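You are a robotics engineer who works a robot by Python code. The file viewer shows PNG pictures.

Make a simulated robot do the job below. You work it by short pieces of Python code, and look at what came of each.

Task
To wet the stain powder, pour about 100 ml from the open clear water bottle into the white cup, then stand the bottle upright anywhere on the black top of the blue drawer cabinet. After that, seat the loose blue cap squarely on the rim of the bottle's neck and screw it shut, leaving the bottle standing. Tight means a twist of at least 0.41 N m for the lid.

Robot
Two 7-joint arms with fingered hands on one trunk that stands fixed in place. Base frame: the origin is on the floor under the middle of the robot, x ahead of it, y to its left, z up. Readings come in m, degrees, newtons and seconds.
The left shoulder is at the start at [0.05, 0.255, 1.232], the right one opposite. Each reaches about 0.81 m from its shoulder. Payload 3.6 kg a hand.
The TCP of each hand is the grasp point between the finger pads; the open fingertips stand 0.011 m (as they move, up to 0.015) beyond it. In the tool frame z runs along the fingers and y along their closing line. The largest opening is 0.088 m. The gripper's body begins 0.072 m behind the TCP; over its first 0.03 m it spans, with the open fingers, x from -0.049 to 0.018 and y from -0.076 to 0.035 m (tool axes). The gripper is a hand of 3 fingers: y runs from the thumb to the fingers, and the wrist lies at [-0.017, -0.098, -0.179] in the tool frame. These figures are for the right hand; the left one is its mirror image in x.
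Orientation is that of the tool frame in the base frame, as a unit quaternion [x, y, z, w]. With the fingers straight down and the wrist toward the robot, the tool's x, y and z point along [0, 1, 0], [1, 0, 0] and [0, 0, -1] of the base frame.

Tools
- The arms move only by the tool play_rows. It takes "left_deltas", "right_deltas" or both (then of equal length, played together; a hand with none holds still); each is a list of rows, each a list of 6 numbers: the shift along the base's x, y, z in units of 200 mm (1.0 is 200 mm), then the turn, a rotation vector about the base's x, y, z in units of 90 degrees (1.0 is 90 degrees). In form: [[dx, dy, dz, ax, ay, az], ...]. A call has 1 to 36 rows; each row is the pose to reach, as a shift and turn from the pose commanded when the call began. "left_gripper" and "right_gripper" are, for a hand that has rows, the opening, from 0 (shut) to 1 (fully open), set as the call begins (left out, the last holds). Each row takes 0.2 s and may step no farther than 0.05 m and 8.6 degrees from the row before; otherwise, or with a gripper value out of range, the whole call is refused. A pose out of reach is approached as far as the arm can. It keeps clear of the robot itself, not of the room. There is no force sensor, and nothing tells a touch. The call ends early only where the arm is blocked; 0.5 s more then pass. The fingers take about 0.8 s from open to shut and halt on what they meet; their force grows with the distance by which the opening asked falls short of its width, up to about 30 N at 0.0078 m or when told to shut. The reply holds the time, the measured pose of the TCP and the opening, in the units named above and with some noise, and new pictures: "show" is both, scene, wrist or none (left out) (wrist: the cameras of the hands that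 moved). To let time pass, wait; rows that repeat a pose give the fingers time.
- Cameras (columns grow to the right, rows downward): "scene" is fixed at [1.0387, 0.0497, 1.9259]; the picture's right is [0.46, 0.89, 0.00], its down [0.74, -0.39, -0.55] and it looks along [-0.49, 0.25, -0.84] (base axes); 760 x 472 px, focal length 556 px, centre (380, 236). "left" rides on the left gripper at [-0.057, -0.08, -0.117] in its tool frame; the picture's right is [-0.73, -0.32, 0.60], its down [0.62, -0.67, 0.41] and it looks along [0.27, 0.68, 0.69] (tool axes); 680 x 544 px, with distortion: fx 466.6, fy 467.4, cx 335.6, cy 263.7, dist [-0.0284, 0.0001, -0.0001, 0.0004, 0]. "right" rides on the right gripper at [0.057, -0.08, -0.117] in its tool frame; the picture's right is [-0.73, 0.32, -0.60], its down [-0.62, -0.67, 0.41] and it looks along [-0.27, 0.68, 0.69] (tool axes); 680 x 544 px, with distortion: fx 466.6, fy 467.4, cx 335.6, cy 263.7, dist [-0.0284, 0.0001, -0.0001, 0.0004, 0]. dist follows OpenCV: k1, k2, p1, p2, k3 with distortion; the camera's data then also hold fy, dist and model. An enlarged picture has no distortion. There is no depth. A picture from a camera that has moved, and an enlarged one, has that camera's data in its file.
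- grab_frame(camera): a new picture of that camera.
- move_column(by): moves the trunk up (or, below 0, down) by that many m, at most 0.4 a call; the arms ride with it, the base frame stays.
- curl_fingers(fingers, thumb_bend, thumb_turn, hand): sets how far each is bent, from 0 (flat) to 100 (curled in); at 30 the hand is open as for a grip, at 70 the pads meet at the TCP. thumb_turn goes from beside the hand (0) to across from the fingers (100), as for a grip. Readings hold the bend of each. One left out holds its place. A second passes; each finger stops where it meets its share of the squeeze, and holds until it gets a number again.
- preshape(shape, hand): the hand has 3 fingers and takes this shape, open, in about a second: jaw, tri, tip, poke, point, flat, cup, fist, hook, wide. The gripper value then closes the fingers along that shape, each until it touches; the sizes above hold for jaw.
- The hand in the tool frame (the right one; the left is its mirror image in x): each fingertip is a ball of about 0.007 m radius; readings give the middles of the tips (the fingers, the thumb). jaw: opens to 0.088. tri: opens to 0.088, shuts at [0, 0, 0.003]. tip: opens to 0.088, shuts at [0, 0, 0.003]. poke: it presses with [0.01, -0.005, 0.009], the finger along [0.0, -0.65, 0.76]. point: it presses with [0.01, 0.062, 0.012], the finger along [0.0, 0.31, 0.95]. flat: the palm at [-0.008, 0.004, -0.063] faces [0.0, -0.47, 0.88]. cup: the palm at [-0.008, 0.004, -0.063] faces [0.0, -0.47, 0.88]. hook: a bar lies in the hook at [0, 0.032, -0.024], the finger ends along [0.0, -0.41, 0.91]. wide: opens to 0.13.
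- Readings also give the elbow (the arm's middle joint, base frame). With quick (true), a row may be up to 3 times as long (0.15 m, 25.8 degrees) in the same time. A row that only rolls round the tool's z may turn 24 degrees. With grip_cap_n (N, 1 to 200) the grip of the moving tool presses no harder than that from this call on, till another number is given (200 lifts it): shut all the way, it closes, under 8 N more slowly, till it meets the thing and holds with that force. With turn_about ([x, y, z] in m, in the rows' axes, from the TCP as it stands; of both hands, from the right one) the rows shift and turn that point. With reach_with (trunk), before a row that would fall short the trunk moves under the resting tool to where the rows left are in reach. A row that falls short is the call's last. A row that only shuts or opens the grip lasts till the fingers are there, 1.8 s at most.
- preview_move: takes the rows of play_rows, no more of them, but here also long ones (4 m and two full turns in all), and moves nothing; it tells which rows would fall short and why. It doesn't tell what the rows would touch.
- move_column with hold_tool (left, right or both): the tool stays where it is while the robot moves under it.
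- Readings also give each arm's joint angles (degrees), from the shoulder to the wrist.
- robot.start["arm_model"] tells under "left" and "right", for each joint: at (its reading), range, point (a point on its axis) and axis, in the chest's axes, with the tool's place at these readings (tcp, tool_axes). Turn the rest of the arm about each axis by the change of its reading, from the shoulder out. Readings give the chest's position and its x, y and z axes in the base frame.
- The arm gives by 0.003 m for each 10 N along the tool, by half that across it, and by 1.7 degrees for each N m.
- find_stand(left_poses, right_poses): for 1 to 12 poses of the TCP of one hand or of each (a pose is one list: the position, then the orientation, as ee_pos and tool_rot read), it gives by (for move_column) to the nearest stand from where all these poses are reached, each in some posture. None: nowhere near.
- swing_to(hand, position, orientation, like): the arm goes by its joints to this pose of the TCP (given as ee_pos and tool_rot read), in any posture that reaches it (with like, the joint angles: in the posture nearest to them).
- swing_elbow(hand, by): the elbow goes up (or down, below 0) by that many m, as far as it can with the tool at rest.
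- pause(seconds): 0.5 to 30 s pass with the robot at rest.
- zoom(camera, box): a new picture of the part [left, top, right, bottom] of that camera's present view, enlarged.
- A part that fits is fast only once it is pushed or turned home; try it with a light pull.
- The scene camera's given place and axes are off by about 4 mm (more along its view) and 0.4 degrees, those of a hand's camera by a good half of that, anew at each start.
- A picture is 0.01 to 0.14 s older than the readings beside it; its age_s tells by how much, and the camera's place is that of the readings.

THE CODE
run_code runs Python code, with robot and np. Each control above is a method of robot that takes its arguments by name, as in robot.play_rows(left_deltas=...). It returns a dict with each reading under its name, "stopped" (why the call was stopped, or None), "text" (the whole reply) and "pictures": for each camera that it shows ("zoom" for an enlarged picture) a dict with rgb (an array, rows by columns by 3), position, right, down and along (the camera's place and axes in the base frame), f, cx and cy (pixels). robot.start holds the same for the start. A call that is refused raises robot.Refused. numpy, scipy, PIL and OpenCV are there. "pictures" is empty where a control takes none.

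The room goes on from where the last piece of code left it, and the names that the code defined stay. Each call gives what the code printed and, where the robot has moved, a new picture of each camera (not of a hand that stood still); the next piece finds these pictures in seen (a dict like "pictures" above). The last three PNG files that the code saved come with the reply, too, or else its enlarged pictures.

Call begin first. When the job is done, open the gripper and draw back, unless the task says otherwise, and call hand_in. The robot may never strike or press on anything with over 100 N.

Request:
begin()

```text
The code runs in /workdir/runs/start0.
time: 0.0
left_ee_pos: [0.3403, 0.4725, 1.2186]
left_tool_rot: [0.707, 0.707, -0.001, 0.001]
left_grip_width: 0.0878
left_shape: jaw
left_bend: [30.0, 30.0, 97.0]
left_fingertips: [[-0.0103, 0.0503, 0.0031], [0.0096, 0.0506, 0.0031], [0.0002, -0.051, 0.0009]]
left_joint angles: [10.9, 74.4, 44.4, 121.8, 85.0, -107.8, 21.4]
left_elbow: [0.0765, 0.5593, 1.1729]
right_ee_pos: [0.4102, 0.0625, 1.2362]
right_tool_rot: [0.707, 0.707, 0.001, 0.001]
right_grip_width: 0.0876
right_shape: jaw
right_bend: [30.0, 30.0, 97.0]
right_fingertips: [[0.0107, 0.0516, 0.003], [-0.0104, 0.0514, 0.0034], [-0.0005, -0.0507, 0.0009]]
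right_joint angles: [116.4, 2.1, -76.3, 98.6, -103.5, 104.8, -87.1]
right_elbow: [0.3374, -0.2351, 1.3534]
trunk travel left (down, up): [-0.375, 0.382]
chest position: [0.0323, 0.0016, 1.2332]
chest axes: [[0.9968, 0.0001, -0.0796], [-0.0002, 1.0, -0.0016], [0.0796, 0.0016, 0.9968]]
at 0 s; pictures: scene, right, left
```

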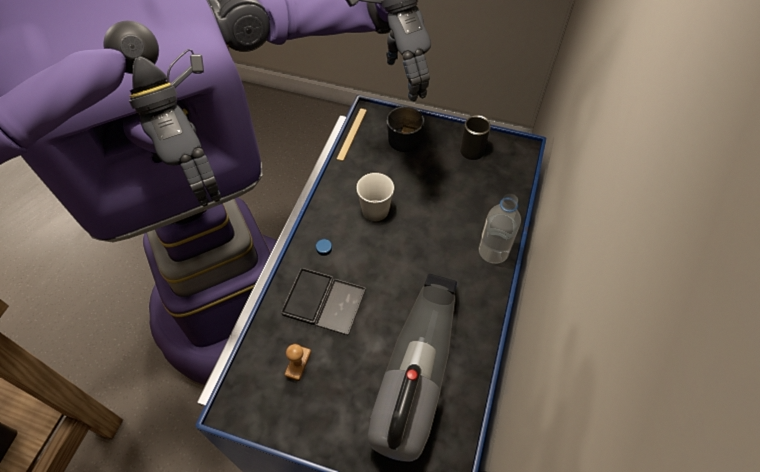

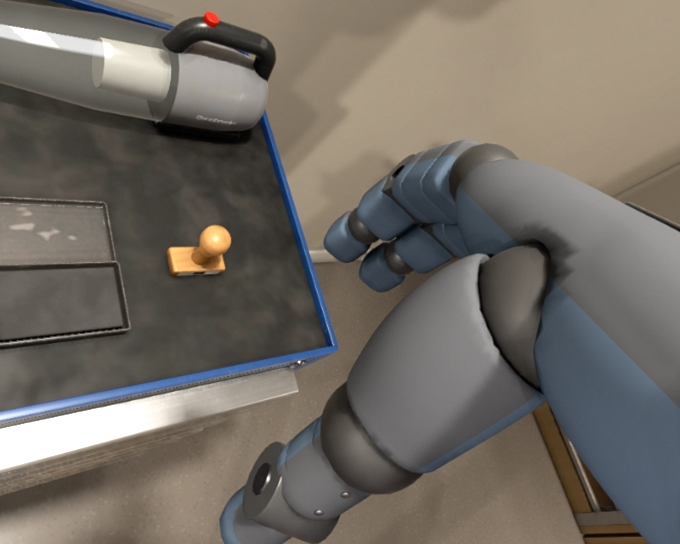

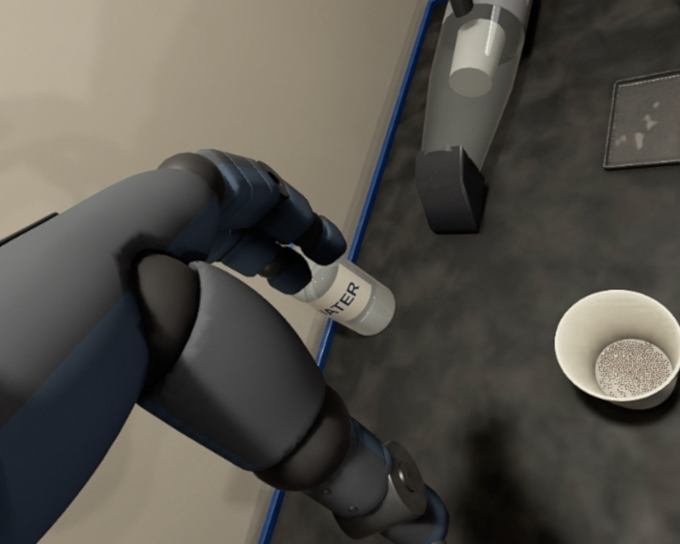

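```python
import json
print(robot.start.keys())
for k,v in robot.start['pictures'].items():
    print(k,{a:(b if a!='rgb' else b.shape) for a,b in v.items()})
print(robot.start['arm_model'])
from PIL import Image
Z={}
Z['bot']=robot.zoom(camera='scene',box=[440,180,560,280])['pictures']['zoom']
Z['cup']=robot.zoom(camera='scene',box=[300,160,420,270])['pictures']['zoom']
Z['all']=robot.zoom(camera='scene',box=[180,80,580,472])['pictures']['zoom']
for k,v in Z.items():
    print(k,{a:(b if a!='rgb' else b.shape) for a,b in v.items()})
```

```text
dict_keys(['stopped', 'text', 'time', 'left_ee_pos', 'left_tool_rot', 'left_grip_width', 'left_shape', 'left_bend', 'left_fingertips', 'left_joint angles', 'left_elbow', 'right_ee_pos', 'right_tool_rot', 'right_grip_width', 'right_shape', 'right_bend', 'right_fingertips', 'right_joint angles', 'right_elbow', 'trunk travel left (down, up)', 'chest position', 'chest axes', 'pictures', 'arm_model'])
scene {'position': array([1.0387, 0.0497, 1.9259]), 'right': array([0.4604, 0.8877, 0.    ]), 'down': array([ 0.743 , -0.3853, -0.5472]), 'along': array([-0.4858,  0.252 , -0.837 ]), 'f': 555.8, 'cx': 380.0, 'cy': 236.0, 'age_s': 0.015, 'rgb': (472, 760, 3)}
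right {'position': array([0.33  , 0.1205, 1.3541]), 'right': array([ 0.3202, -0.7341,  0.5988]), 'down': array([-0.6651, -0.6242, -0.4097]), 'along': array([ 0.6745, -0.2671, -0.6882]), 'f': 466.6, 'cx': 335.6, 'cy': 263.7, 'fy': 467.4, 'dist': array([-0.0284,  0.0001, -0.0001,  0.0004,  0.    ]), 'model': 'radial', 'age_s': 0.046, 'rgb': (544, 680, 3)}
left {'position': array([0.2597, 0.4163, 1.3352]), 'right': array([-0.3183, -0.7358, -0.5977]), 'down': array([-0.6659,  0.6224, -0.4116]), 'along': array([ 0.6748,  0.2671, -0.688 ]), 'f': 466.6, 'cx': 335.6, 'cy': 263.7, 'fy': 467.4, 'dist': array([-0.0284,  0.0001, -0.0001,  0.0004,  0.    ]), 'model': 'radial', 'age_s': 0.028, 'rgb': (544, 680, 3)}
{'left': {'at': [10.93, 74.42, 44.39, 121.77, 84.99, -107.82, 21.38], 'range': [[-66.0, 170.0], [-23.0, 147.0], [-147.0, 147.0], [2.0, 144.0], [-164.0, 164.0], [-115.0, 115.0], [-172.0, 172.0]], 'point': [[0.0169, 0.1847, 0.001], [0.0168, 0.2527, 0.0011], [0.0217, 0.3429, -0.0235], [0.0496, 0.5588, -0.0574], [0.1019, 0.5534, 0.0237], [0.1919, 0.4852, 0.1837], [0.2284, 0.4853, 0.1426]], 'axis': [[0.0001, -1.0, -0.0016], [0.9814, -0.0002, 0.192], [-0.0514, -0.9637, 0.2621], [0.8187, -0.191, -0.5415], [-0.4591, 0.3486, -0.8171], [-0.272, -0.9308, -0.2443], [-0.6646, -0.0019, 0.7472]], 'slides': [False, False, False, False, False, False, False], 'tcp': [0.3039, 0.4688, 0.0132], 'tool_axes': [[-0.0004, 1.0, 0.0021], [0.9967, 0.0002, 0.0811], [0.0811, 0.0022, -0.9967]]}, 'right': {'at': [116.41, 2.06, -76.3, 98.56, -103.46, 104.76, -87.06], 'range': [[-66.0, 170.0], [-23.0, 147.0], [-147.0, 147.0], [2.0, 144.0], [-164.0, 164.0], [-115.0, 115.0], [-172.0, 172.0]], 'point': [[0.0169, -0.1885, 0.0004], [0.0169, -0.2565, 0.0003], [0.1006, -0.2599, 0.0421], [0.2936, -0.2396, 0.1463],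 [0.3, -0.1475, 0.1749], [0.2595, 0.0415, 0.2062], [0.296, 0.0417, 0.1651]], 'axis': [[0.0001, -1.0, -0.0016], [0.447, 0.0014, -0.8945], [0.894, -0.0365, 0.4466], [-0.4418, -0.2381, 0.8649], [-0.2071, 0.9652, 0.1599], [-0.746, -0.05, -0.664], [0.6648, 0.0023, -0.747]], 'slides': [False, False, False, False, False, False, False], 'tcp': [0.3715, 0.0588, 0.0359], 'tool_axes': [[-0.0006, 1.0, 0.0025], [0.9967, 0.0004, 0.0813], [0.0813, 0.0026, -0.9967]]}}
bot {'position': array([1.0387, 0.0497, 1.9259]), 'right': array([0.4604, 0.8877, 0.    ]), 'down': array([ 0.743 , -0.3853, -0.5472]), 'along': array([-0.4858,  0.252 , -0.837 ]), 'f': 2623.4, 'cx': -186.4, 'cy': 264.3, 'age_s': 0.015, 'rgb': (472, 760, 3)}
cup {'position': array([1.0387, 0.0497, 1.9259]), 'right': array([0.4604, 0.8877, 0.    ]), 'down': array([ 0.743 , -0.3853, -0.5472]), 'along': array([-0.4858,  0.252 , -0.837 ]), 'f': 2384.9, 'cx': 465.8, 'cy': 326.1, 'age_s': 0.015, 'rgb': (472, 760, 3)}
all {'position': array([1.0387, 0.0497, 1.9259]), 'right': array([0.4604, 0.8877, 0.    ]), 'down': array([ 0.743 , -0.3853, -0.5472]), 'along': array([-0.4858,  0.252 , -0.837 ]), 'f': 669.2, 'cx': 380.0, 'cy': 187.8, 'age_s': 0.015, 'rgb': (472, 760, 3)}
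at 0 s; pictures: 002_zoom.png, 003_zoom.png, 004_zoom.png
```

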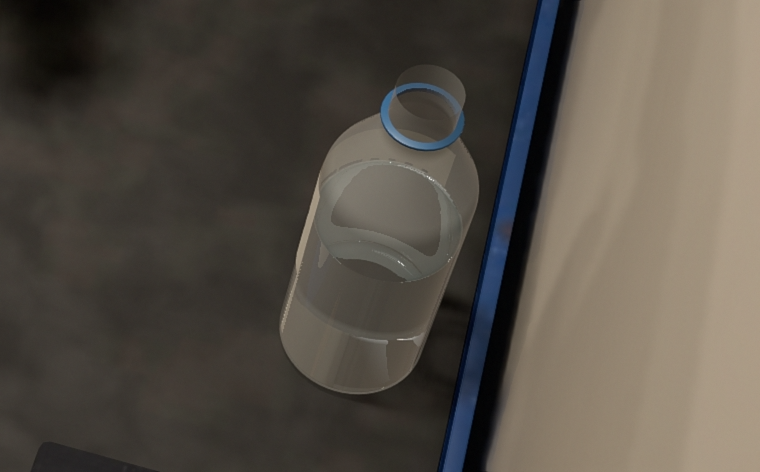

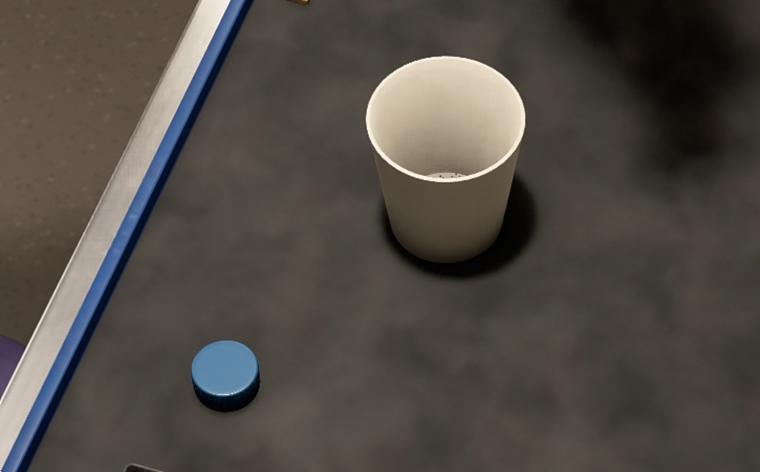

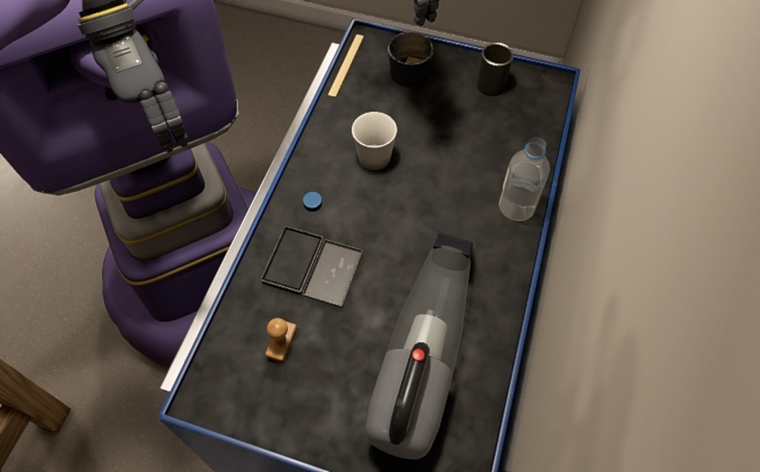

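```python
import cv2
from scipy.spatial.transform import Rotation as Rot
np.set_printoptions(precision=4,suppress=True,linewidth=160)
def ray(c,uv):
    u,v=uv
    fy=c.get('fy',c['f'])
    if 'dist' in c and c['dist'] is not None:
        K=np.array([[c['f'],0,c['cx']],[0,fy,c['cy']],[0,0,1.]])
        p=cv2.undistortPoints(np.array([[[u,v]]],float),K,np.array(c['dist'],float))[0,0]
    else: p=[(u-c['cx'])/c['f'],(v-c['cy'])/fy]
    d=np.array(c['along'])+p[0]*np.array(c['right'])+p[1]*np.array(c['down'])
    return np.array(c['position'],float),d/np.linalg.norm(d)
def proj(c,P):
    P=np.asarray(P,float)-c['position']
    x=P@c['right'];y=P@c['down'];z=P@c['along']
    x=x/z;y=y/z
    if 'dist' in c and c['dist'] is not None:
        k1,k2,p1,p2,k3=c['dist'];r2=x*x+y*y
        s=1+k1*r2+k2*r2*r2
        x,y=x*s+2*p1*x*y+p2*(r2+2*x*x),y*s+p1*(r2+2*y*y)+2*p2*x*y
    return np.stack([c['cx']+c['f']*x,c['cy']+c.get('fy',c['f'])*y],-1)
def tri(obs):
    A=np.zeros((3,3));b=np.zeros(3);R=[ray(c,uv) for c,uv in obs]
    for o,d in R:
        M=np.eye(3)-np.outer(d,d);A+=M;b+=M@o
    P=np.linalg.solve(A,b)
    return P,[float(np.linalg.norm(np.cross(P-o,d))) for o,d in R]
def onz(c,uv,z):
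    o,d=ray(c,uv);return o+d*(z-o[2])/d[2]
S0=robot.start['pictures']
print('corner',tri([(S0['scene'],(199,428)),(S0['right'],(337,348))]))
print('stamp knob',tri([(S0['scene'],(295,353)),(S0['right'],(215,240))]))
print('red',tri([(S0['scene'],(412,375)),(S0['right'],(212,19))]))
print('cup rim',tri([(Z['cup'],(446,119)),(S0['left'],(620,346))]))
print('pad corner',tri([(S0['scene'],(365,288)),(S0['left'],(604,168))]))
print('pad corner',tri([(S0['scene'],(349,334)),(S0['left'],(614,79)),(S0['right'],(106,202))]))
print('pad corner',tri([(S0['scene'],(282,314)),(S0['right'],(130,329))]))
Z['l1']=robot.zoom(camera='left',box=[260,220,420,360])['pictures']['zoom']
Z['l2']=robot.zoom(camera='left',box=[520,270,680,430])['pictures']['zoom']
```

```text
corner (array([ 0.6617, -0.1146,  0.8991]), [0.006214264906738791, 0.006214264906738749])
stamp knob (array([0.632 , 0.0921, 0.9562]), [0.006592606401679403, 0.00659260640167943])
red (array([0.7902, 0.2422, 1.0441]), [0.005257200372281399, 0.00525720037228142])
cup rim (array([0.3728, 0.3885, 0.9752]), [0.004116822364937956, 0.004116822364937962])
pad corner (array([0.5455, 0.2776, 0.8985]), [0.006390420141751801, 0.006390420141751861])
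pad corner (array([0.6232, 0.2041, 0.9032]), [0.007141480461126336, 0.004046913260282678, 0.003627833493125056])
pad corner (array([0.5234, 0.1017, 0.9073]), [0.00588504470438429, 0.005885044704384304])
at 0 s; pictures: 005_zoom.png, 006_zoom.png
```

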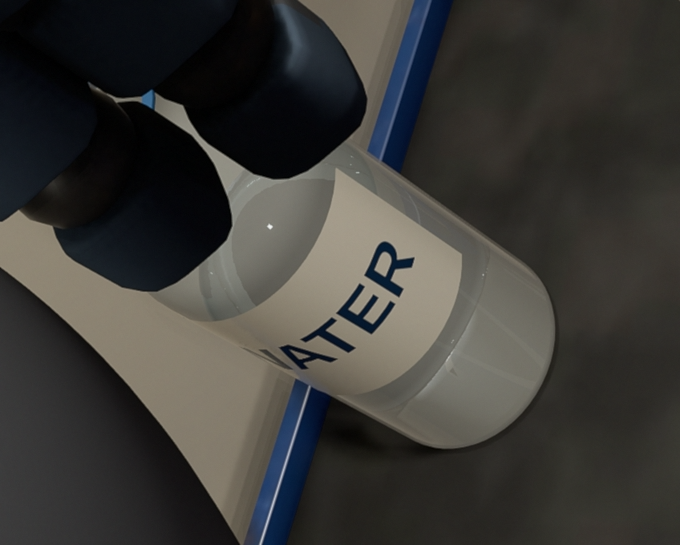

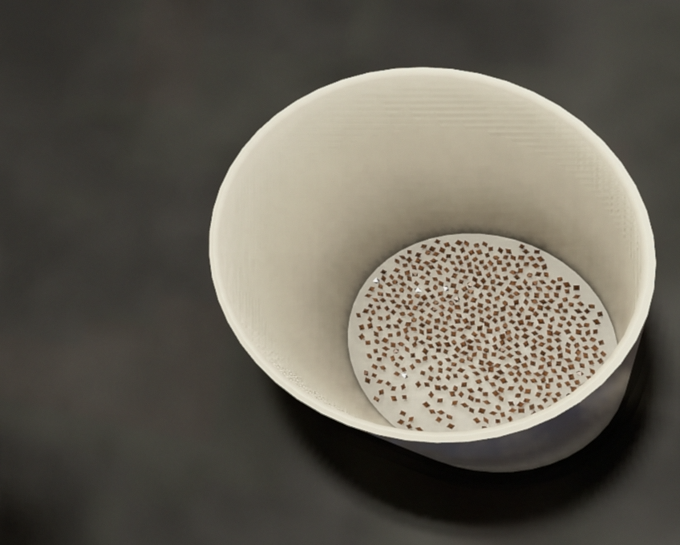

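```python
sc=S0['scene']
for n,uv,z in [('c1',(199,428),.9),('c2',(358,97),.9),('c3',(545,138),.9),('edge',(482,470),.9),('cap',(323.5,245),.905),('pot',(405,120),.95),('mug',(477,124),.98),('vac nose',(442,280),.92),('vac back',(397,450),.92),('stick',(341,158),.89),('stick2',(362,110),.89),('handle',(342,117),.87),('handle2',(201,402),.87)]:
    print(n,onz(sc,uv,z))
print('bottle base',onz(Z['bot'],(349,336),.89))
print('bottle base l',onz(Z['l1'],(470,350),.89))
for z in [1.03,1.05,1.07,1.09]: print('neck',onz(Z['bot'],(431,92),z))
print('cup base',onz(Z['cup'],(446,214),.89))
```

```text
c1 [ 0.6597 -0.1205  0.9   ]
c2 [0.0279 0.5087 0.9   ]
c3 [0.3735 0.858  0.9   ]
edge [0.9536 0.2926 0.9   ]
cap [0.4104 0.2374 0.905 ]
pot [0.2014 0.5524 0.95  ]
mug [0.3161 0.6804 0.98  ]
vac nose [0.6095 0.4159 0.92  ]
vac back [0.8605 0.1753 0.92  ]
stick [0.1906 0.3819 0.89  ]
stick2 [0.0664 0.501  0.89  ]
handle [0.0466 0.4513 0.87  ]
handle2 [ 0.6037 -0.1075  0.87  ]
bottle base [0.587  0.5636 0.89  ]
bottle base l [0.5937 0.5705 0.89  ]
neck [0.562  0.5935 1.03  ]
neck [0.5726 0.5813 1.05  ]
neck [0.5833 0.5692 1.07  ]
neck [0.5939 0.5571 1.09  ]
cup base [0.3689 0.3852 0.89  ]
at 0 s; pictures: none, as the robot has not moved
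```

```python
from scipy.optimize import least_squares
AM=robot.start['arm_model']
last=dict(robot.start)
def chest(r=None):
    r=r or last
    return np.array(r['chest position']),np.array(r['chest axes']).T
def fk(h,q,r=None,dz=0,full=False):
    m=AM[h];R=np.eye(3);t=np.zeros(3);pts=[]
    for i in range(7):
        a=np.array(m['axis'][i]);a=a/np.linalg.norm(a);p=np.array(m['point'][i])
        pts.append(R@p+t)
        Ri=Rot.from_rotvec(a*np.radians(q[i]-m['at'][i])).as_matrix()
        t=R@(p-Ri@p)+t;R=R@Ri
    cp,cR=chest(r);cp=cp+[0,0,dz]
    P=cR@(R@np.array(m['tcp'])+t)+cp;Rt=cR@R@np.array(m['tool_axes']).T
    if full: return P,Rt,np.array([cR@p+cp for p in pts])
    return P,Rt
for h in ['left','right']:
    print(fk(h,last[h+'_joint angles'],full=True))
def ik(h,P,R,q0,dz=0,wq=0.00002):
    rg=np.array(AM[h]['range']);q0=np.clip(q0,rg[:,0]+1,rg[:,1]-1)
    def f(q):
        p,r=fk(h,q,dz=dz)
        return np.r_[p-P,0.2*Rot.from_matrix(r@R.T).as_rotvec(),wq*(q-q0)]
    s=least_squares(f,q0,bounds=(rg[:,0],rg[:,1]))
    return s.x,np.linalg.norm(s.fun[:6])
def Rz(a): return Rot.from_euler('z',a,degrees=True).as_matrix()
def Rax(ax,a):
    ax=np.array(ax,float);return Rot.from_rotvec(ax/np.linalg.norm(ax)*np.radians(a)).as_matrix()
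def quat(R): return Rot.from_matrix(R).as_quat().tolist()
def pose(h,r=None):
    r=r or last
    return np.array(r[h+'_ee_pos']),Rot.from_quat(r[h+'_tool_rot']).as_matrix()
Rdown=np.array([[0,1,0],[1,0,0],[0,0,-1.]]).T
def Rside(th,pitch=0):
    R=np.array([[0,0,-1],[0,1,0],[1,0,0.]]).T
    return Rz(th)@Rax([0,1,0],pitch)@R
r=robot.preview_move(left_deltas=[[0,0,0.1,0,0,0]])
print(r['text'])
for th in [-20,0,20]:
    print(th,robot.find_stand(left_poses=[[0.59,0.567,0.97]+quat(Rside(th))])['text'])
```

```text
(array([0.3362, 0.4703, 1.2213]), array([[-0.0002,  1.    ,  0.0015],
       [ 1.    ,  0.0002,  0.0003],
       [ 0.0002,  0.0015, -1.    ]]), array([[0.0492, 0.1863, 1.2326],
       [0.0491, 0.2543, 1.2326],
       [0.052 , 0.3445, 1.2075],
       [0.077 , 0.5603, 1.171 ],
       [0.1356, 0.555 , 1.2477],
       [0.2381, 0.487 , 1.4001],
       [0.2712, 0.487 , 1.3562]]))
(array([0.4056, 0.0601, 1.2393]), array([[-0.0006,  1.    ,  0.0024],
       [ 1.    ,  0.0006,  0.0002],
       [ 0.0001,  0.0024, -1.    ]]), array([[ 0.0492, -0.1869,  1.2326],
       [ 0.0492, -0.2549,  1.2326],
       [ 0.136 , -0.2583,  1.2676],
       [ 0.3367, -0.238 ,  1.356 ],
       [ 0.3453, -0.1458,  1.3839],
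       [ 0.3074,  0.0432,  1.418 ],
       [ 0.3406,  0.0433,  1.3741]]))
every row is in reach
left fingertips at the last pose, as now bent (base frame): [[0.389, 0.461, 1.237], [0.389, 0.481, 1.237], [0.287, 0.471, 1.239]]
-20 by: -0.1
0 by: -0.1
20 by: -0.1
at 0 s; pictures: scene
```

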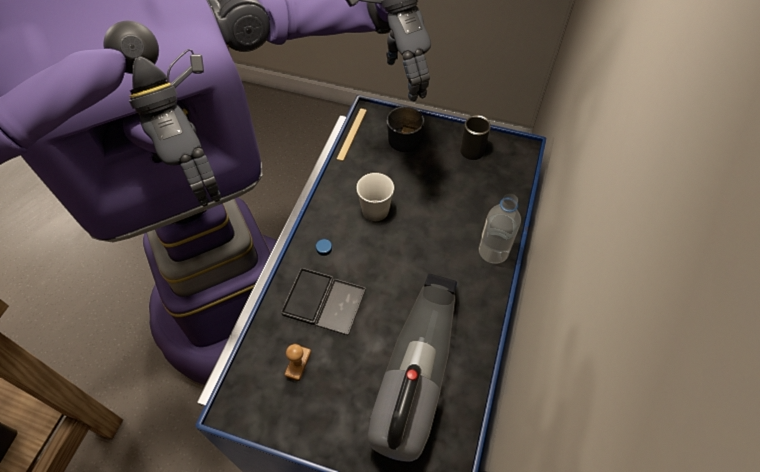

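```python
cmd={h:pose(h) for h in ['left','right']}
def upd(r):
    global last
    for k,v in r.items():
        if k not in('pictures',): last[k]=v
    return r
def rep(hs=('left','right')):
    for h in hs:
        p,R=pose(h);dr=np.degrees(Rot.from_matrix(R@cmd[h][1].T).as_rotvec())
        print(h,'pos',p,'err mm',np.round((p-cmd[h][0])*1000,1),'rot err',np.round(dr,2),'w',last[h+'_grip_width'],'bend',last[h+'_bend'],'q',last[h+'_joint angles'],'elb',last[h+'_elbow'])
def torows(h,path):
    P0,R0=cmd[h]
    return [[float(x) for x in np.r_[(p-P0)/0.2,Rot.from_matrix(R@R0.T).as_rotvec()/(np.pi/2)]] for p,R in path]
def interp(a,b,v=0.03,w=6.0,n=None,ease=True):
    (P0,R0),(P1,R1)=a,b
    P1=np.array(P1,float);rv=Rot.from_matrix(R1@R0.T).as_rotvec()
    k=1.5 if ease else 1
    if n is None: n=max(2 if ease else 1,int(np.ceil(k*max(np.linalg.norm(P1-P0)/v,np.degrees(np.linalg.norm(rv))/w))))
    out=[]
    for i in range(1,n+1):
        s=i/n
        if ease: s=s*s*(3-2*s)
        out.append((P0+s*(P1-P0),Rot.from_rotvec(rv*s).as_matrix()@R0))
    return out
def play(paths,grip=None,show=None,quiet=False,**kw):
    n=max(len(p) for p in paths.values())
    paths={h:list(p)+[p[-1]]*(n-len(p)) for h,p in paths.items()}
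    for i in range(0,n,36):
        a=dict(kw)
        for h,p in paths.items():
            a[h+'_deltas']=torows(h,p[i:i+36])
            if grip and h in grip and i==0: a[h+'_gripper']=float(grip[h])
        if show and i+36>=n: a['show']=show
        r=upd(robot.play_rows(**a))
        if r['stopped']:
            print('STOPPED',r['stopped']);print(r['text'])
            for h in paths: cmd[h]=pose(h)
            raise RuntimeError('stopped')
        for h,p in paths.items(): cmd[h]=p[i:i+36][-1]
        if 'short' in r['text']: print(r['text'])
    if not quiet: rep(paths.keys())
    return r
def move(h,P=None,R=None,v=0.03,w=6.0,grip=None,n=None,**kw):
    P=cmd[h][0] if P is None else np.array(P,float);R=cmd[h][1] if R is None else R
    return play({h:interp(cmd[h],(P,R),v,w,n)},grip=None if grip is None else {h:grip},**kw)
def prev(h,path):
    return robot.preview_move(**{h+'_deltas':torows(h,path)})['text']
def grab(c): return robot.grab_frame(camera=c)['pictures'][c]
def zoom(c,box): return robot.zoom(camera=c,box=[int(b) for b in box])['pictures']['zoom']
def zoomat(c,P,half,pic=None):
    pic=pic or grab(c);u,v=proj(pic,P);H,W=pic['rgb'].shape[:2]
    hx=half*W/H
    u=np.clip(u,hx,W-hx);v=np.clip(v,half,H-half)
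    return zoom(c,[u-hx,v-half,u+hx,v+half])
def save(img,name):
    if isinstance(img,dict): img=img['rgb']
    Image.fromarray(np.ascontiguousarray(img).astype(np.uint8)).save(name+'.png')
tgt=(np.array([0.37,0.53,1.15]),Rz(25)@Rdown)
print(prev('left',[tgt]))
r=move('left',*tgt)
print(r['text'])
V1=grab('left')
Z['b1']=zoomat('left',[0.59,0.567,0.98],130,V1)
```

```text
every row is in reach
left fingertips at the last pose, as now bent (base frame): [[0.419, 0.541, 1.149], [0.41, 0.56, 1.149], [0.322, 0.507, 1.151]]
left pos [0.3671 0.5284 1.1522] err mm [-2.9 -1.6  2.2] rot err [0.06 0.1  0.07] w 0.0878 bend [30.0, 30.0, 97.0] q [-0.8, 69.0, 43.9, 121.7, 62.7, -104.2, 33.8] elb [0.0625, 0.5533, 1.1368]
time: 2.7
left_ee_pos: [0.3671, 0.5284, 1.1522]
left_tool_rot: [0.537, 0.844, 0.0, -0.001]
left_grip_width: 0.0878
left_shape: jaw
left_bend: [30.0, 30.0, 97.0]
left_fingertips: [[-0.0103, 0.0503, 0.0031], [0.0096, 0.0506, 0.0031], [0.0002, -0.051, 0.0009]]
left_joint angles: [-0.8, 69.0, 43.9, 121.7, 62.7, -104.2, 33.8]
left_elbow: [0.0625, 0.5533, 1.1368]
right_ee_pos: [0.4098, 0.0624, 1.236]
right_tool_rot: [0.707, 0.707, -0.001, 0.001]
right_grip_width: 0.0876
right_shape: jaw
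right_bend: [30.0, 30.0, 97.0]
right_fingertips: [[0.0107, 0.0516, 0.003], [-0.0104, 0.0514, 0.0034], [-0.0005, -0.0507, 0.0009]]
right_joint angles: [116.4, 2.0, -76.3, 98.6, -103.4, 104.9, -87.0]
right_elbow: [0.3374, -0.2351, 1.3534]
left joints allow a turn about the tool's z of: [200.0, -160.0]
trunk travel left (down, up): [-0.375, 0.382]
chest position: [0.0324, 0.0016, 1.2329]
chest axes: [[0.9968, -0.0001, -0.0799], [0.0, 1.0, -0.0016], [0.0799, 0.0015, 0.9968]]
at 3 s; pictures: scene, left, 015_zoom.png
```

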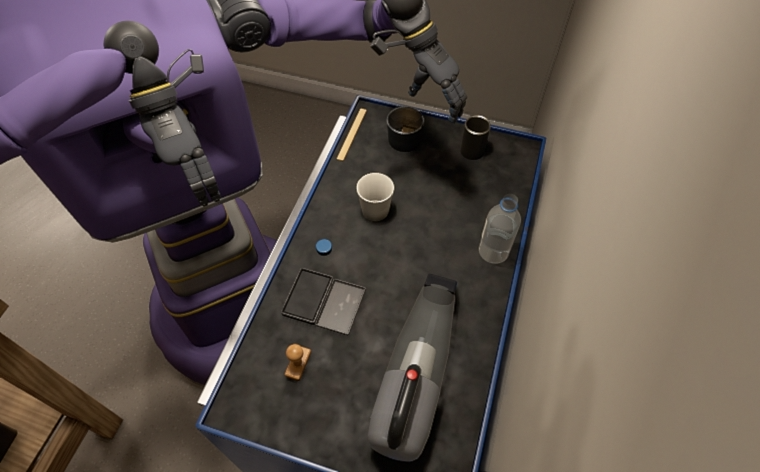

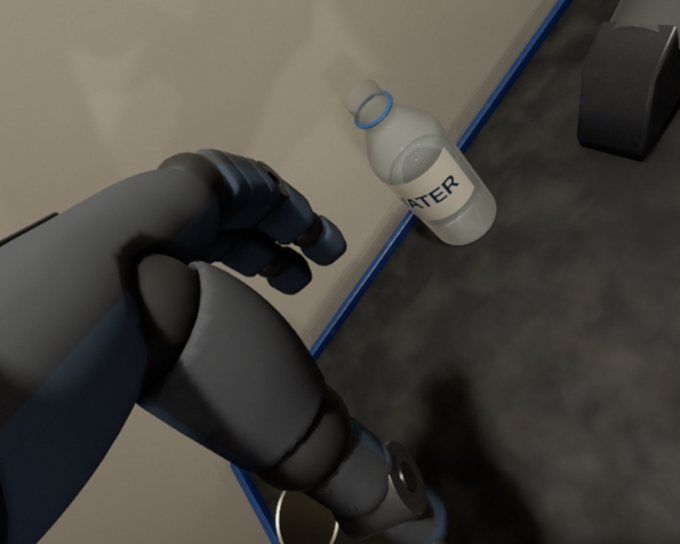

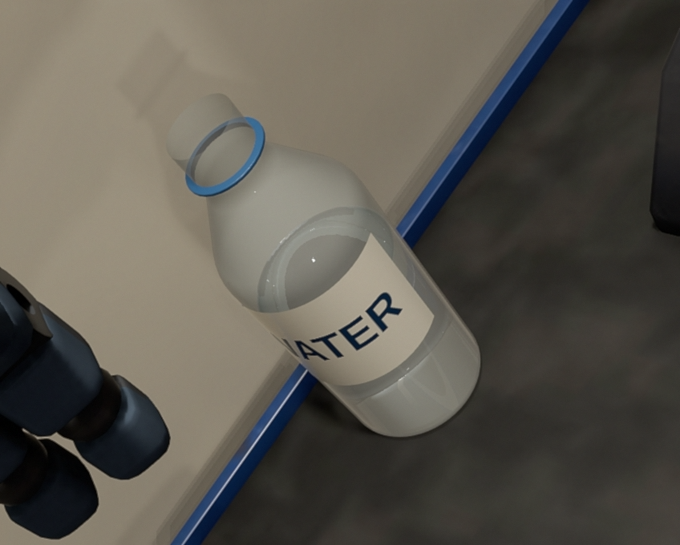

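```python
Z['w']=zoom('scene',[220,20,600,200])
Z['w2']=zoom('scene',[370,85,530,175])
for uv in [(245,78),(300,90),(345,103)]:
    p=onz(sc,uv,0);print('floor-wall',p,(p[1]-p[0])/2**.5)
print('cab left',(0.5087-0.0279)/2**.5,(0.858-0.3735)/2**.5)
print('ring',tri([(Z['bot'],(422.5,116)),(Z['b1'],(225,156))]))
print('label corner',tri([(Z['l1'],(336,167)),(Z['b1'],(370,234))]))
print('label corner',tri([(Z['l1'],(462,254)),(Z['b1'],(434,316))]))
```

```text
floor-wall [-1.2473  0.4621  0.    ] 1.208686939923705
floor-wall [-1.0372  0.676   0.    ] 1.2113795298736794
floor-wall [-0.8505  0.8361  0.    ] 1.1925701436237082
cab left 0.33997694039449206 0.34259323548488224
ring (array([0.5867, 0.5671, 1.0618]), [0.0026001172218551574, 0.0026001172218549228])
label corner (array([0.6718, 0.5765, 0.9122]), [0.0006755543612599819, 0.0006755543612596547])
label corner (array([0.6166, 0.5549, 0.9009]), [0.0006128959481774477, 0.0006128959481775362])
at 3 s; pictures: 017_zoom.png, 018_zoom.png
```

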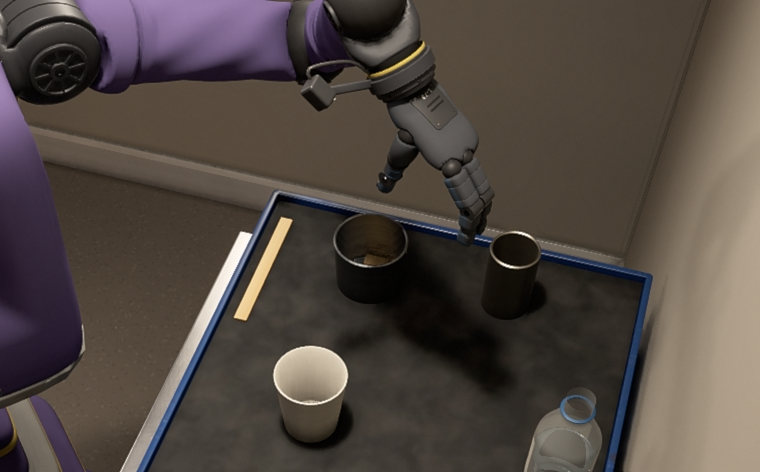

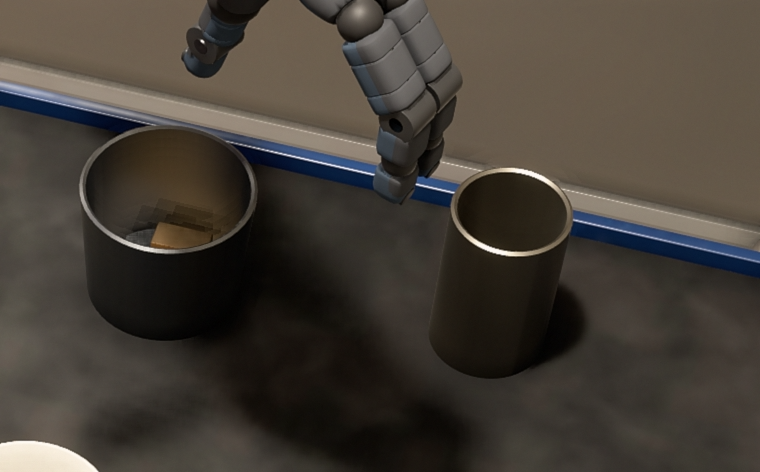

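```python
def height(c,uv,xy):
    o,d=ray(c,uv);t=((np.array(xy[:2])-o[:2])@d[:2])/(d[:2]@d[:2]);return o+t*d
pot=onz(Z['w2'],(167,283),.89);print('pot',pot,height(Z['w2'],(168,188),pot))
mug=onz(Z['w2'],(490,334),.89);print('mug',mug,height(Z['w2'],(512,212),mug))
obst=[(0.2,0.553,0.055,0.975),(0.32,0.68,0.04,1.0),(0.371,0.387,0.043,0.98)]
def dcyl(p,c):
    dr=np.hypot(p[0]-c[0],p[1]-c[1])-c[2];dz=p[2]-c[3]
    return np.hypot(max(dr,0),max(dz,0)) if max(dr,dz)>0 else max(dr,dz)
def spheres(h,q,dz=0):
    P,R,pts=fk(h,q,dz=dz,full=True);s=1 if h=='left' else -1
    out=[]
    for t in np.linspace(0,1,5): out.append(('up',pts[1]*(1-t)+pts[3]*t,0.065))
    for t in np.linspace(0,1,7): out.append(('fore',pts[3]*(1-t)+pts[5]*t,0.06 if t<.5 else 0.05))
    for t in np.linspace(0,1,4): out.append(('hand',pts[5]*(1-t)+(P+R@[0.015*s,-0.01,-0.08])*t,0.04))
    out.append(('cam',P+R@[-0.057*s,-0.08,-0.125],0.025))
    out.append(('thumb',P+R@[0,-0.045,-0.02],0.018))
    return out
def clear(h,q,dz=0,ob=None):
    best=(9,'')
    for n,p,r in spheres(h,q,dz):
        for i,c in enumerate(ob or obst):
            best=min(best,(round(dcyl(p,c)-r,3),n+str(i)))
        if p[0]+p[1]>0.47: best=min(best,(round(p[2]-0.9-r,3),n+'T'))
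        best=min(best,(round((1.245-p[0]-p[1])/2**.5-r,3),n+'W'))
    return best
qL=np.array(last['left_joint angles'])
def sols(h,P,R,dz=0,N=12,seed=0):
    rg=np.array(AM[h]['range']);rs=np.random.RandomState(seed);out=[]
    for i in range(N):
        q0=rg[:,0]+(rg[:,1]-rg[:,0])*(0.15+0.7*rs.rand(7))
        q,e=ik(h,P,R,q0,dz,wq=2e-6)
        if e<0.002: out.append(q)
    return out
for pitch in [0,20,35]:
  for th in [-30,-15,0,15]:
    ss=sols('left',np.array([0.588,0.567,0.98]),Rside(th,pitch),N=10)
    ss=sorted(ss,key=lambda q:-clear('left',q)[0])
    print(pitch,th,len(ss),[(np.round(q),clear('left',q),np.round(fk('left',q,full=True)[2][3],2)) for q in ss[:1]])
```

```text
pot [0.2106 0.5504 0.89  ] [0.2095 0.5485 0.9594]
mug [0.3195 0.6825 0.89  ] [0.3185 0.6813 0.9786]
0 -30 10 [(array([ 44.,  68., -72.,  66., -88., -34., -97.]), (np.float64(0.013), 'foreT'), array([0.15, 0.53, 1.13]))]
0 -15 10 [(array([ 39.,  66., -65.,  76., 125.,  43.,  49.]), (np.float64(0.013), 'foreT'), array([0.14, 0.53, 1.12]))]
0 0 10 [(array([ 40.,  62., -64.,  80., 142.,  58.,  32.]), (np.float64(-0.002), 'fore2'), array([0.16, 0.52, 1.1 ]))]
0 15 10 [(array([  42.,   54.,  -61.,   77.,  -32.,  -74., -158.]), (np.float64(-0.036), 'fore2'), array([0.18, 0.49, 1.08]))]
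20 -30 10 [(array([ 76.,   4., 108.,  77.,   3., -73., -28.]), (np.float64(0.044), 'fore1'), array([0.34, 0.3 , 1.13]))]
20 -15 10 [(array([ 58.,  74., -83.,  85., 159.,  36.,  15.]), (np.float64(0.051), 'fore2'), array([0.14, 0.55, 1.17]))]
20 0 8 [(array([ 31.,  63., -43.,  88., -14., -54., 172.]), (np.float64(0.017), 'fore2'), array([0.14, 0.52, 1.1 ]))]
20 15 10 [(array([  63.,   62.,  -85.,   86.,   -3.,  -75., -172.]), (np.float64(0.012), 'fore2'), array([0.2 , 0.52, 1.15]))]
35 -30 10 [(array([  24.,   67.,  -25.,   80., -141.,   24.,  -79.]), (np.float64(0.052), 'handW'), array([0.12, 0.54, 1.11]))]
35 -15 7 [(array([ 49.,  73., -63.,  87.,  11., -39., 151.]), (np.float64(0.069), 'handW'), array([0.14, 0.55, 1.16]))]
35 0 10 [(array([ 50.,  68., -62.,  89.,   8., -59., 157.]), (np.float64(0.057), 'fore2'), array([0.16, 0.53, 1.14]))]
35 15 10 [(array([ 84., -18., 106.,  86., -25., -15.,   6.]), (np.float64(0.057), 'fore2'), array([0.35, 0.19, 1.17]))]
at 3 s; pictures: none, as the robot has not moved
```

```python
cupc=np.array([0.371,0.387])
def pourpose(th,psi,tilt,pitch=20,lipz=1.02,back=0.01,L=0.10,deep=0.012):
    R0=Rside(th,pitch);d=Rz(psi)@[1,0,0];ax=np.cross([0,0,1],d)
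    Rt=Rax(ax,tilt)
    lip_from_tcp=-deep*R0[:,2]+np.array([0,0,L])+0.012*d
    lip=np.r_[cupc,lipz]-back*d
    return lip-Rt@lip_from_tcp,Rt@R0
rg=np.array(AM['left']['range'])
qg=ik('left',np.array([0.588,0.567,0.98]),Rside(-10,20),np.array([45,68,-62,85,160,45,15.]))[0];print(qg)
for dz in [0,0.1]:
 for th in [-75,-60,-45,-30,-15]:
  for rel in [-75,-50,-25]:
    q=qg.copy();res=[];ok=True
    for tilt,lz in [(0,1.15),(30,1.1),(60,1.03),(75,1.015),(90,1.005)]:
        P,R=pourpose(th,th+rel,tilt,lipz=lz,back=0.01+max(0,60-tilt)*0.0012)
        q,e=ik('left',P,R,q,dz)
        res.append((round(e,3),clear('left',q,dz),np.min(np.minimum(q-rg[:,0],rg[:,1]-q))))
    pts=fk('left',q,dz=dz,full=True)[2]
    print(dz,th,th+rel,'err',max(r[0] for r in res),'clr',min(r[1] for r in res),'marg',round(min(r[2] for r in res)),np.round(q),'elb',np.round(pts[3],2),'wr',np.round(pts[5],2))
```

```text
[ 46.4072  71.6374 -67.1833  86.9616 164.      41.8984   5.7663]
0 -75 -150 err 0.025 clr (np.float64(0.004), 'fore0') marg 0 [-66. 119.  -0.  85.  81.  94.  12.] elb [0.2  0.53 1.26] wr [0.32 0.57 1.  ]
0 -75 -125 err 0.0 clr (np.float64(0.012), 'fore0') marg 24 [-22. 108. -31. 106.  87.  59.  -9.] elb [0.11 0.56 1.3 ] wr [0.26 0.55 1.05]
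0 -75 -100 err 0.0 clr (np.float64(0.043), 'thumb2') marg 0 [ 138.  126. -139.  130.   34.  -38.   13.] elb [-0.06  0.52  1.1 ] wr [0.23 0.48 1.12]
0 -60 -135 err 0.0 clr (np.float64(-0.034), 'fore0') marg 34 [ 10.  80. -48.  87.  58.  67.  12.] elb [0.08 0.56 1.16] wr [0.29 0.56 0.96]
0 -60 -110 err 0.0 clr (np.float64(0.012), 'fore0') marg 27 [  7. 104. -58. 117. 103.  57. -28.] elb [0.06 0.56 1.29] wr [0.22 0.52 1.05]
0 -60 -85 err 0.0 clr (np.float64(0.043), 'thumb2') marg 6 [-29. 141. -37. 138. 154.  70. -28.] elb [0.2  0.46 1.41] wr [0.21 0.44 1.12]
0 -45 -120 err 0.0 clr (np.float64(-0.056), 'fore0') marg 23 [ 40.  87. -89.  98.  81.  75.  -9.] elb [0.08 0.56 1.2 ] wr [0.25 0.54 0.96]
0 -45 -95 err 0.0 clr (np.float64(0.013), 'fore0') marg 17 [ 29. 103. -79. 127. 119.  64. -47.] elb [0.04 0.56 1.27] wr [0.19 0.47 1.05]
0 -45 -70 err 0.017 clr (np.float64(0.043), 'thumb2') marg 0 [-19. 127. -39. 144. 164.  77. -43.] elb [0.14 0.51 1.38] wr [0.19 0.41 1.11]
0 -30 -105 err 0.0 clr (np.float64(-0.051), 'fore0') marg 13 [ 39.  90. -93. 108.  95.  83. -26.] elb [0.07 0.57 1.21] wr [0.21 0.5  0.96]
0 -30 -80 err 0.0 clr (np.float64(0.03), 'hand0') marg 8 [ 36. 100. -88. 136. 132.  81. -60.] elb [0.04 0.57 1.26] wr [0.17 0.42 1.05]
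0 -30 -55 err 0.041 clr (np.float64(0.04), 'hand0') marg 0 [ 109.   99. -147.  144.  164.   94.  -84.] elb [0.02 0.56 1.2 ] wr [0.2  0.37 1.08]
0 -15 -90 err 0.0 clr (np.float64(-0.008), 'fore0') marg 5 [ 34.  89. -92. 117. 106.  94. -40.] elb [0.07 0.57 1.2 ] wr [0.19 0.46 0.96]
0 -15 -65 err 0.002 clr (np.float64(0.031), 'thumb2') marg 0 [ 36.  93. -88. 142. 141. 102. -68.] elb [0.06 0.57 1.22] wr [0.17 0.37 1.05]
0 -15 -40 err 0.057 clr (np.float64(0.02), 'hand0') marg 0 [  -7.   34.   -0.  144.  144.  115. -139.] elb [0.03 0.43 0.97] wr [0.25 0.31 1.11]
0.1 -75 -150 err 0.0 clr (np.float64(-0.006), 'fore0') marg 26 [ 42.  58. -89.  49.  50.  89.  27.] elb [0.17 0.5  1.18] wr [0.34 0.58 0.96]
0.1 -75 -125 err 0.0 clr (np.float64(0.012), 'fore0') marg 53 [ 36.  84. -85.  91.  71.  52.  -8.] elb [0.08 0.56 1.28] wr [0.26 0.55 1.05]
0.1 -75 -100 err 0.0 clr (np.float64(0.043), 'thumb2') marg 25 [ 29.  96. -75. 119. 138.  39. -67.] elb [0.05 0.57 1.34] wr [0.23 0.48 1.12]
0.1 -60 -135 err 0.0 clr (np.float64(-0.034), 'fore0') marg 35 [ 29.  66. -77.  65.  58.  80.  13.] elb [0.12 0.53 1.2 ] wr [0.29 0.56 0.96]
0.1 -60 -110 err 0.0 clr (np.float64(0.012), 'fore0') marg 42 [ 24.  87. -78. 102.  94.  58. -28.] elb [0.07 0.56 1.29] wr [0.22 0.52 1.05]
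0.1 -60 -85 err 0.0 clr (np.float64(0.043), 'thumb2') marg 13 [ 15.  96. -65. 127. 151.  59. -71.] elb [0.06 0.57 1.34] wr [0.21 0.44 1.12]
0.1 -45 -120 err 0.0 clr (np.float64(-0.056), 'fore0') marg 33 [ 27.  71. -83.  78.  77.  82.  -5.] elb [0.1  0.54 1.22] wr [0.25 0.54 0.96]
0.1 -45 -95 err 0.0 clr (np.float64(0.013), 'fore0') marg 32 [ 27.  87. -86. 112. 112.  70. -44.] elb [0.07 0.56 1.29] wr [0.19 0.47 1.05]
0.1 -45 -70 err 0.0 clr (np.float64(0.043), 'thumb2') marg 4 [ 24.  91. -74. 133. 160.  78. -74.] elb [0.06 0.57 1.31] wr [0.2  0.4  1.12]
0.1 -30 -105 err 0.0 clr (np.float64(-0.051), 'fore0') marg 26 [ 28.  74. -89.  88.  92.  89. -21.] elb [0.1  0.55 1.23] wr [0.21 0.5  0.96]
0.1 -30 -80 err 0.0 clr (np.float64(0.03), 'hand0') marg 23 [ 29.  85. -91. 119. 125.  86. -54.] elb [0.07 0.56 1.28] wr [0.17 0.42 1.05]
0.1 -30 -55 err 0.001 clr (np.float64(0.043), 'thumb2') marg 0 [-19.  78. -26. 136. 164.  96. -82.] elb [0.04 0.56 1.25] wr [0.2  0.35 1.12]
0.1 -15 -90 err 0.0 clr (np.float64(-0.007), 'fore0') marg 15 [ 28.  73. -93.  97. 104. 100. -34.] elb [0.09 0.54 1.22] wr [0.19 0.46 0.96]
0.1 -15 -65 err 0.0 clr (np.float64(0.031), 'thumb2') marg 10 [ 31.  79. -93. 124. 135. 105. -60.] elb [0.09 0.55 1.25] wr [0.17 0.37 1.05]
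0.1 -15 -40 err 0.0 clr (np.float64(0.043), 'thumb2') marg 0 [ -9.  65. -30. 137. 163. 115. -87.] elb [0.04 0.53 1.19] wr [0.22 0.31 1.12]
at 3 s; pictures: none, as the robot has not moved
```

```python
r=upd(robot.move_column(by=0.1));print(r['text'])
cmd={h:pose(h) for h in ['left','right']}
for pitch in [10,20,30]:
  for th in [-25,-10,5]:
    for q0 in [[30,65,-65,75,130,45,30],[40,75,-85,75,130,45,30]]:
        q,e=ik('left',np.array([0.588,0.567,0.98]),Rside(th,pitch),np.array(q0,float))
        print(pitch,th,round(e,4),np.round(q),clear('left',q),np.round(fk('left',q,full=True)[2][3],2))
```

```text
time: 4.5
left_ee_pos: [0.3684, 0.5286, 1.2515]
left_tool_rot: [0.536, 0.844, -0.001, -0.002]
left_grip_width: 0.0878
left_shape: jaw
left_bend: [30.0, 30.0, 97.0]
left_fingertips: [[-0.0103, 0.0503, 0.0031], [0.0096, 0.0506, 0.0031], [0.0002, -0.051, 0.0009]]
left_joint angles: [10.6, 66.1, 32.0, 118.8, 57.8, -107.3, 31.4]
left_elbow: [0.0708, 0.5454, 1.2252]
right_ee_pos: [0.4098, 0.0622, 1.3363]
right_tool_rot: [0.707, 0.707, -0.001, 0.0]
right_grip_width: 0.0876
right_shape: jaw
right_bend: [30.0, 30.0, 97.0]
right_fingertips: [[0.0107, 0.0516, 0.003], [-0.0104, 0.0514, 0.0034], [-0.0005, -0.0507, 0.0009]]
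right_joint angles: [118.5, 3.2, -82.7, 95.6, -99.7, 97.5, -88.9]
right_elbow: [0.3117, -0.2427, 1.4776]
trunk travel left (down, up): [-0.475, 0.282]
chest position: [0.0148, 0.0021, 1.3312]
chest axes: [[0.9994, -0.0001, -0.0338], [0.0, 1.0, -0.0016], [0.0338, 0.0016, 0.9994]]
10 -25 0.0 [ 43.  54. -80.  48.  96.  33.  79.] (np.float64(0.039), 'handT') [0.17 0.49 1.18]
10 -25 0.0 [ 49.  55. -92.  48. 103.  36.  80.] (np.float64(0.039), 'handT') [0.18 0.49 1.19]
10 -10 0.0 [ 35.  52. -63.  58. 127.  38.  41.] (np.float64(0.026), 'fore2') [0.16 0.49 1.16]
10 -10 0.0 [ 43.  54. -79.  58. 132.  42.  47.] (np.float64(0.026), 'fore2') [0.17 0.49 1.18]
10 5 0.0 [ 36.  47. -60.  60. 142.  53.  26.] (np.float64(-0.009), 'fore2') [0.17 0.47 1.15]
10 5 0.0 [ 43.  49. -76.  60. 148.  56.  31.] (np.float64(-0.009), 'fore2') [0.19 0.47 1.17]
20 -25 0.0 [ 39.  58. -68.  56. 109.  20.  54.] (np.float64(0.053), 'handT') [0.15 0.51 1.19]
20 -25 0.0 [ 48.  59. -84.  56. 113.  24.  58.] (np.float64(0.053), 'handT') [0.17 0.51 1.21]
20 -10 0.0 [ 39.  57. -66.  65. 146.  36.  20.] (np.float64(0.037), 'fore2') [0.16 0.5  1.18]
20 -10 0.0 [ 47.  58. -81.  65. 148.  39.  27.] (np.float64(0.037), 'fore2') [0.17 0.5  1.2 ]
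20 5 0.0 [ 39.  51. -63.  66. 157.  53.  10.] (np.float64(0.012), 'fore2') [0.17 0.48 1.17]
20 5 0.0 [ 47.  53. -78.  66. 162.  55.  17.] (np.float64(0.012), 'fore2') [0.19 0.49 1.19]
30 -25 0.0 [ 46.  62. -76.  62. 143.  16.  18.] (np.float64(0.059), 'handW') [0.16 0.52 1.21]
30 -25 0.0 [ 53.  62. -87.  62. 140.  18.  27.] (np.float64(0.059), 'handW') [0.17 0.52 1.23]
30 -10 0.0027 [ 36.  57. -58.  68. 164.  35.  -7.] (np.float64(0.054), 'fore2') [0.15 0.5  1.18]
30 -10 0.0027 [ 37.  58. -59.  68. 164.  35.  -6.] (np.float64(0.054), 'fore2') [0.15 0.5  1.19]
30 5 0.0001 [ 30.  47. -38.  69. 164.  52. -20.] (np.float64(0.04), 'fore2') [0.16 0.47 1.14]
30 5 0.0001 [ 30.  47. -38.  69. 164.  52. -20.] (np.float64(0.04), 'fore2') [0.16 0.47 1.14]
at 4 s; pictures: scene, right, left
```

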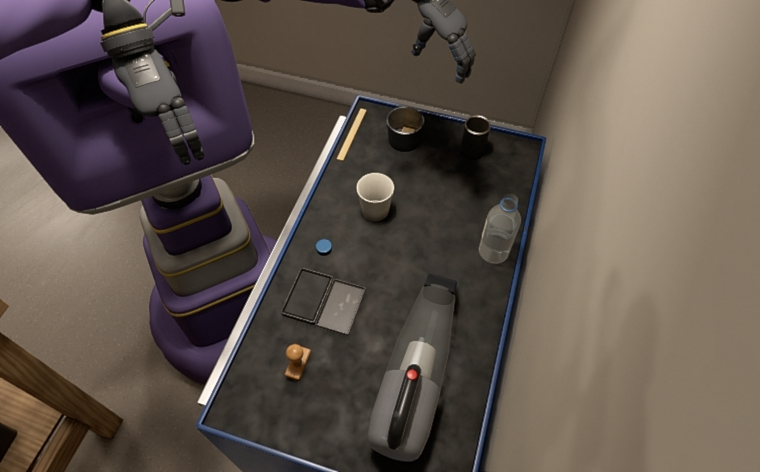

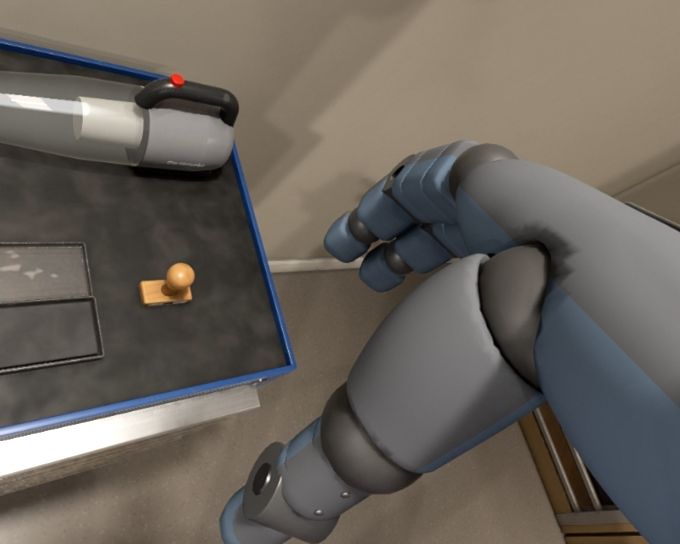

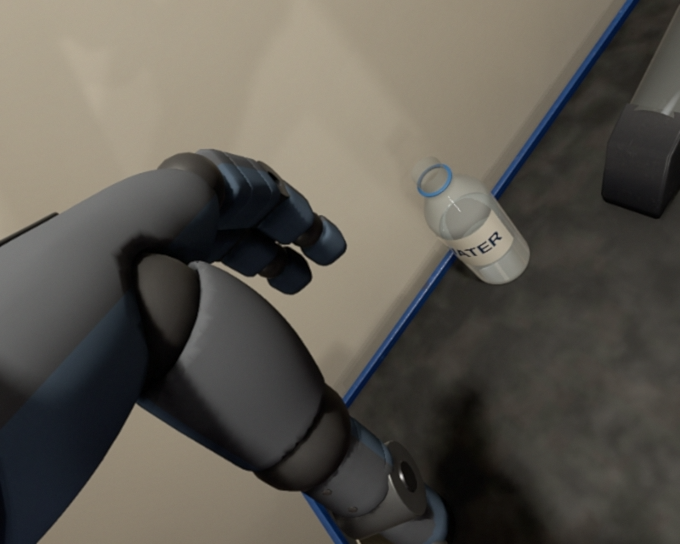

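```python
V2=seen['left'];VR2=seen['right']
Z['b2']=zoomat('left',[0.59,0.567,0.98],90,V2)
Rg=Rside(-15,17)
Pp=np.array([0.45,0.50,1.17])
q1,e=ik('left',Pp,Rg,np.array([30,70,-65,95,140,50,20.]));print(q1,e)
q0=np.array(last['left_joint angles'])
for s in np.linspace(0,1,9):
    q=q0+(q1-q0)*s;P,R,pts=fk('left',q,full=True)
    print(np.round(P,3),np.round(pts[5],3),clear('left',q))
```

```text
[ 32.6597  98.0035 -62.735  126.6221 162.1501  55.2804  16.0291] 9.051790214926592e-06
[0.365 0.527 1.253] [0.27  0.5   1.432] (np.float64(0.194), 'up0')
[0.413 0.444 1.25 ] [0.296 0.472 1.415] (np.float64(0.21), 'up0')
[0.431 0.361 1.248] [0.314 0.449 1.391] (np.float64(0.227), 'up0')
[0.433 0.296 1.256] [0.324 0.432 1.363] (np.float64(0.244), 'up0')
[0.437 0.263 1.269] [0.326 0.423 1.331] (np.float64(0.261), 'up0')
[0.455 0.269 1.276] [0.32  0.422 1.297] (np.float64(0.268), 'fore2')
[0.478 0.316 1.263] [0.306 0.427 1.264] (np.float64(0.236), 'fore2')
[0.485 0.397 1.225] [0.284 0.437 1.234] (np.float64(0.205), 'hand2')
[0.45 0.5  1.17] [0.255 0.451 1.206] (np.float64(0.175), 'hand2')
at 4 s; pictures: 021_zoom.png
```

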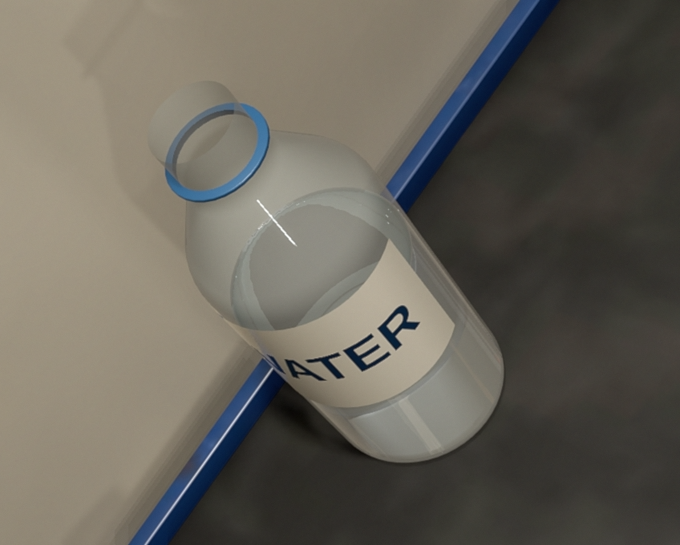

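```python
Pp=np.array([0.48,0.53,1.16]);Rp=Rside(-25,15)
q1,e=ik('left',Pp,Rp,np.array([30,70,-65,95,140,50,20.]));print(q1,e)
r=upd(robot.swing_to(hand='left',position=Pp.tolist(),orientation=quat(Rp),like=q1.tolist()));print(r['text'])
cmd['left']=(Pp,Rp);rep()
```

```text
[ 33.0899  96.2113 -63.5192 111.6015 145.8795  35.3759  29.9182] 4.963759315787998e-06
time: 8.9
left_ee_pos: [0.4796, 0.5294, 1.1604]
left_tool_rot: [0.171, 0.774, -0.133, 0.595]
left_grip_width: 0.0878
left_shape: jaw
left_bend: [30.0, 30.0, 97.0]
left_fingertips: [[-0.0103, 0.0503, 0.0031], [0.0096, 0.0506, 0.0031], [0.0002, -0.051, 0.0009]]
left_joint angles: [26.4, 98.0, -57.4, 113.1, 145.7, 36.4, 31.6]
left_elbow: [0.038, 0.5672, 1.3516]
right_ee_pos: [0.4094, 0.063, 1.3357]
right_tool_rot: [0.707, 0.707, 0.0, 0.0]
right_grip_width: 0.0876
right_shape: jaw
right_bend: [30.0, 30.0, 97.0]
right_fingertips: [[0.0107, 0.0516, 0.003], [-0.0104, 0.0514, 0.0034], [-0.0005, -0.0507, 0.0009]]
right_joint angles: [119.5, 3.1, -82.6, 95.1, -98.9, 97.6, -89.3]
right_elbow: [0.3105, -0.2417, 1.4758]
trunk travel left (down, up): [-0.475, 0.282]
chest position: [0.0154, 0.0025, 1.3278]
chest axes: [[0.9994, 0.0, -0.0353], [0.0, 1.0, -0.0016], [0.0353, 0.0016, 0.9994]]
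left pos [0.4796 0.5294 1.1604] err mm [-0.4 -0.6  0.4] rot err [-0.18 -0.06 -0.02] w 0.0878 bend [30.0, 30.0, 97.0] q [26.4, 98.0, -57.4, 113.1, 145.7, 36.4, 31.6] elb [0.038, 0.5672, 1.3516]
right pos [0.4094 0.063  1.3357] err mm [-0.4  0.8 -0.6] rot err [ 0.08 -0.08  0.  ] w 0.0876 bend [30.0, 30.0, 97.0] q [119.5, 3.1, -82.6, 95.1, -98.9, 97.6, -89.3] elb [0.3105, -0.2417, 1.4758]
at 9 s; pictures: scene, left
```

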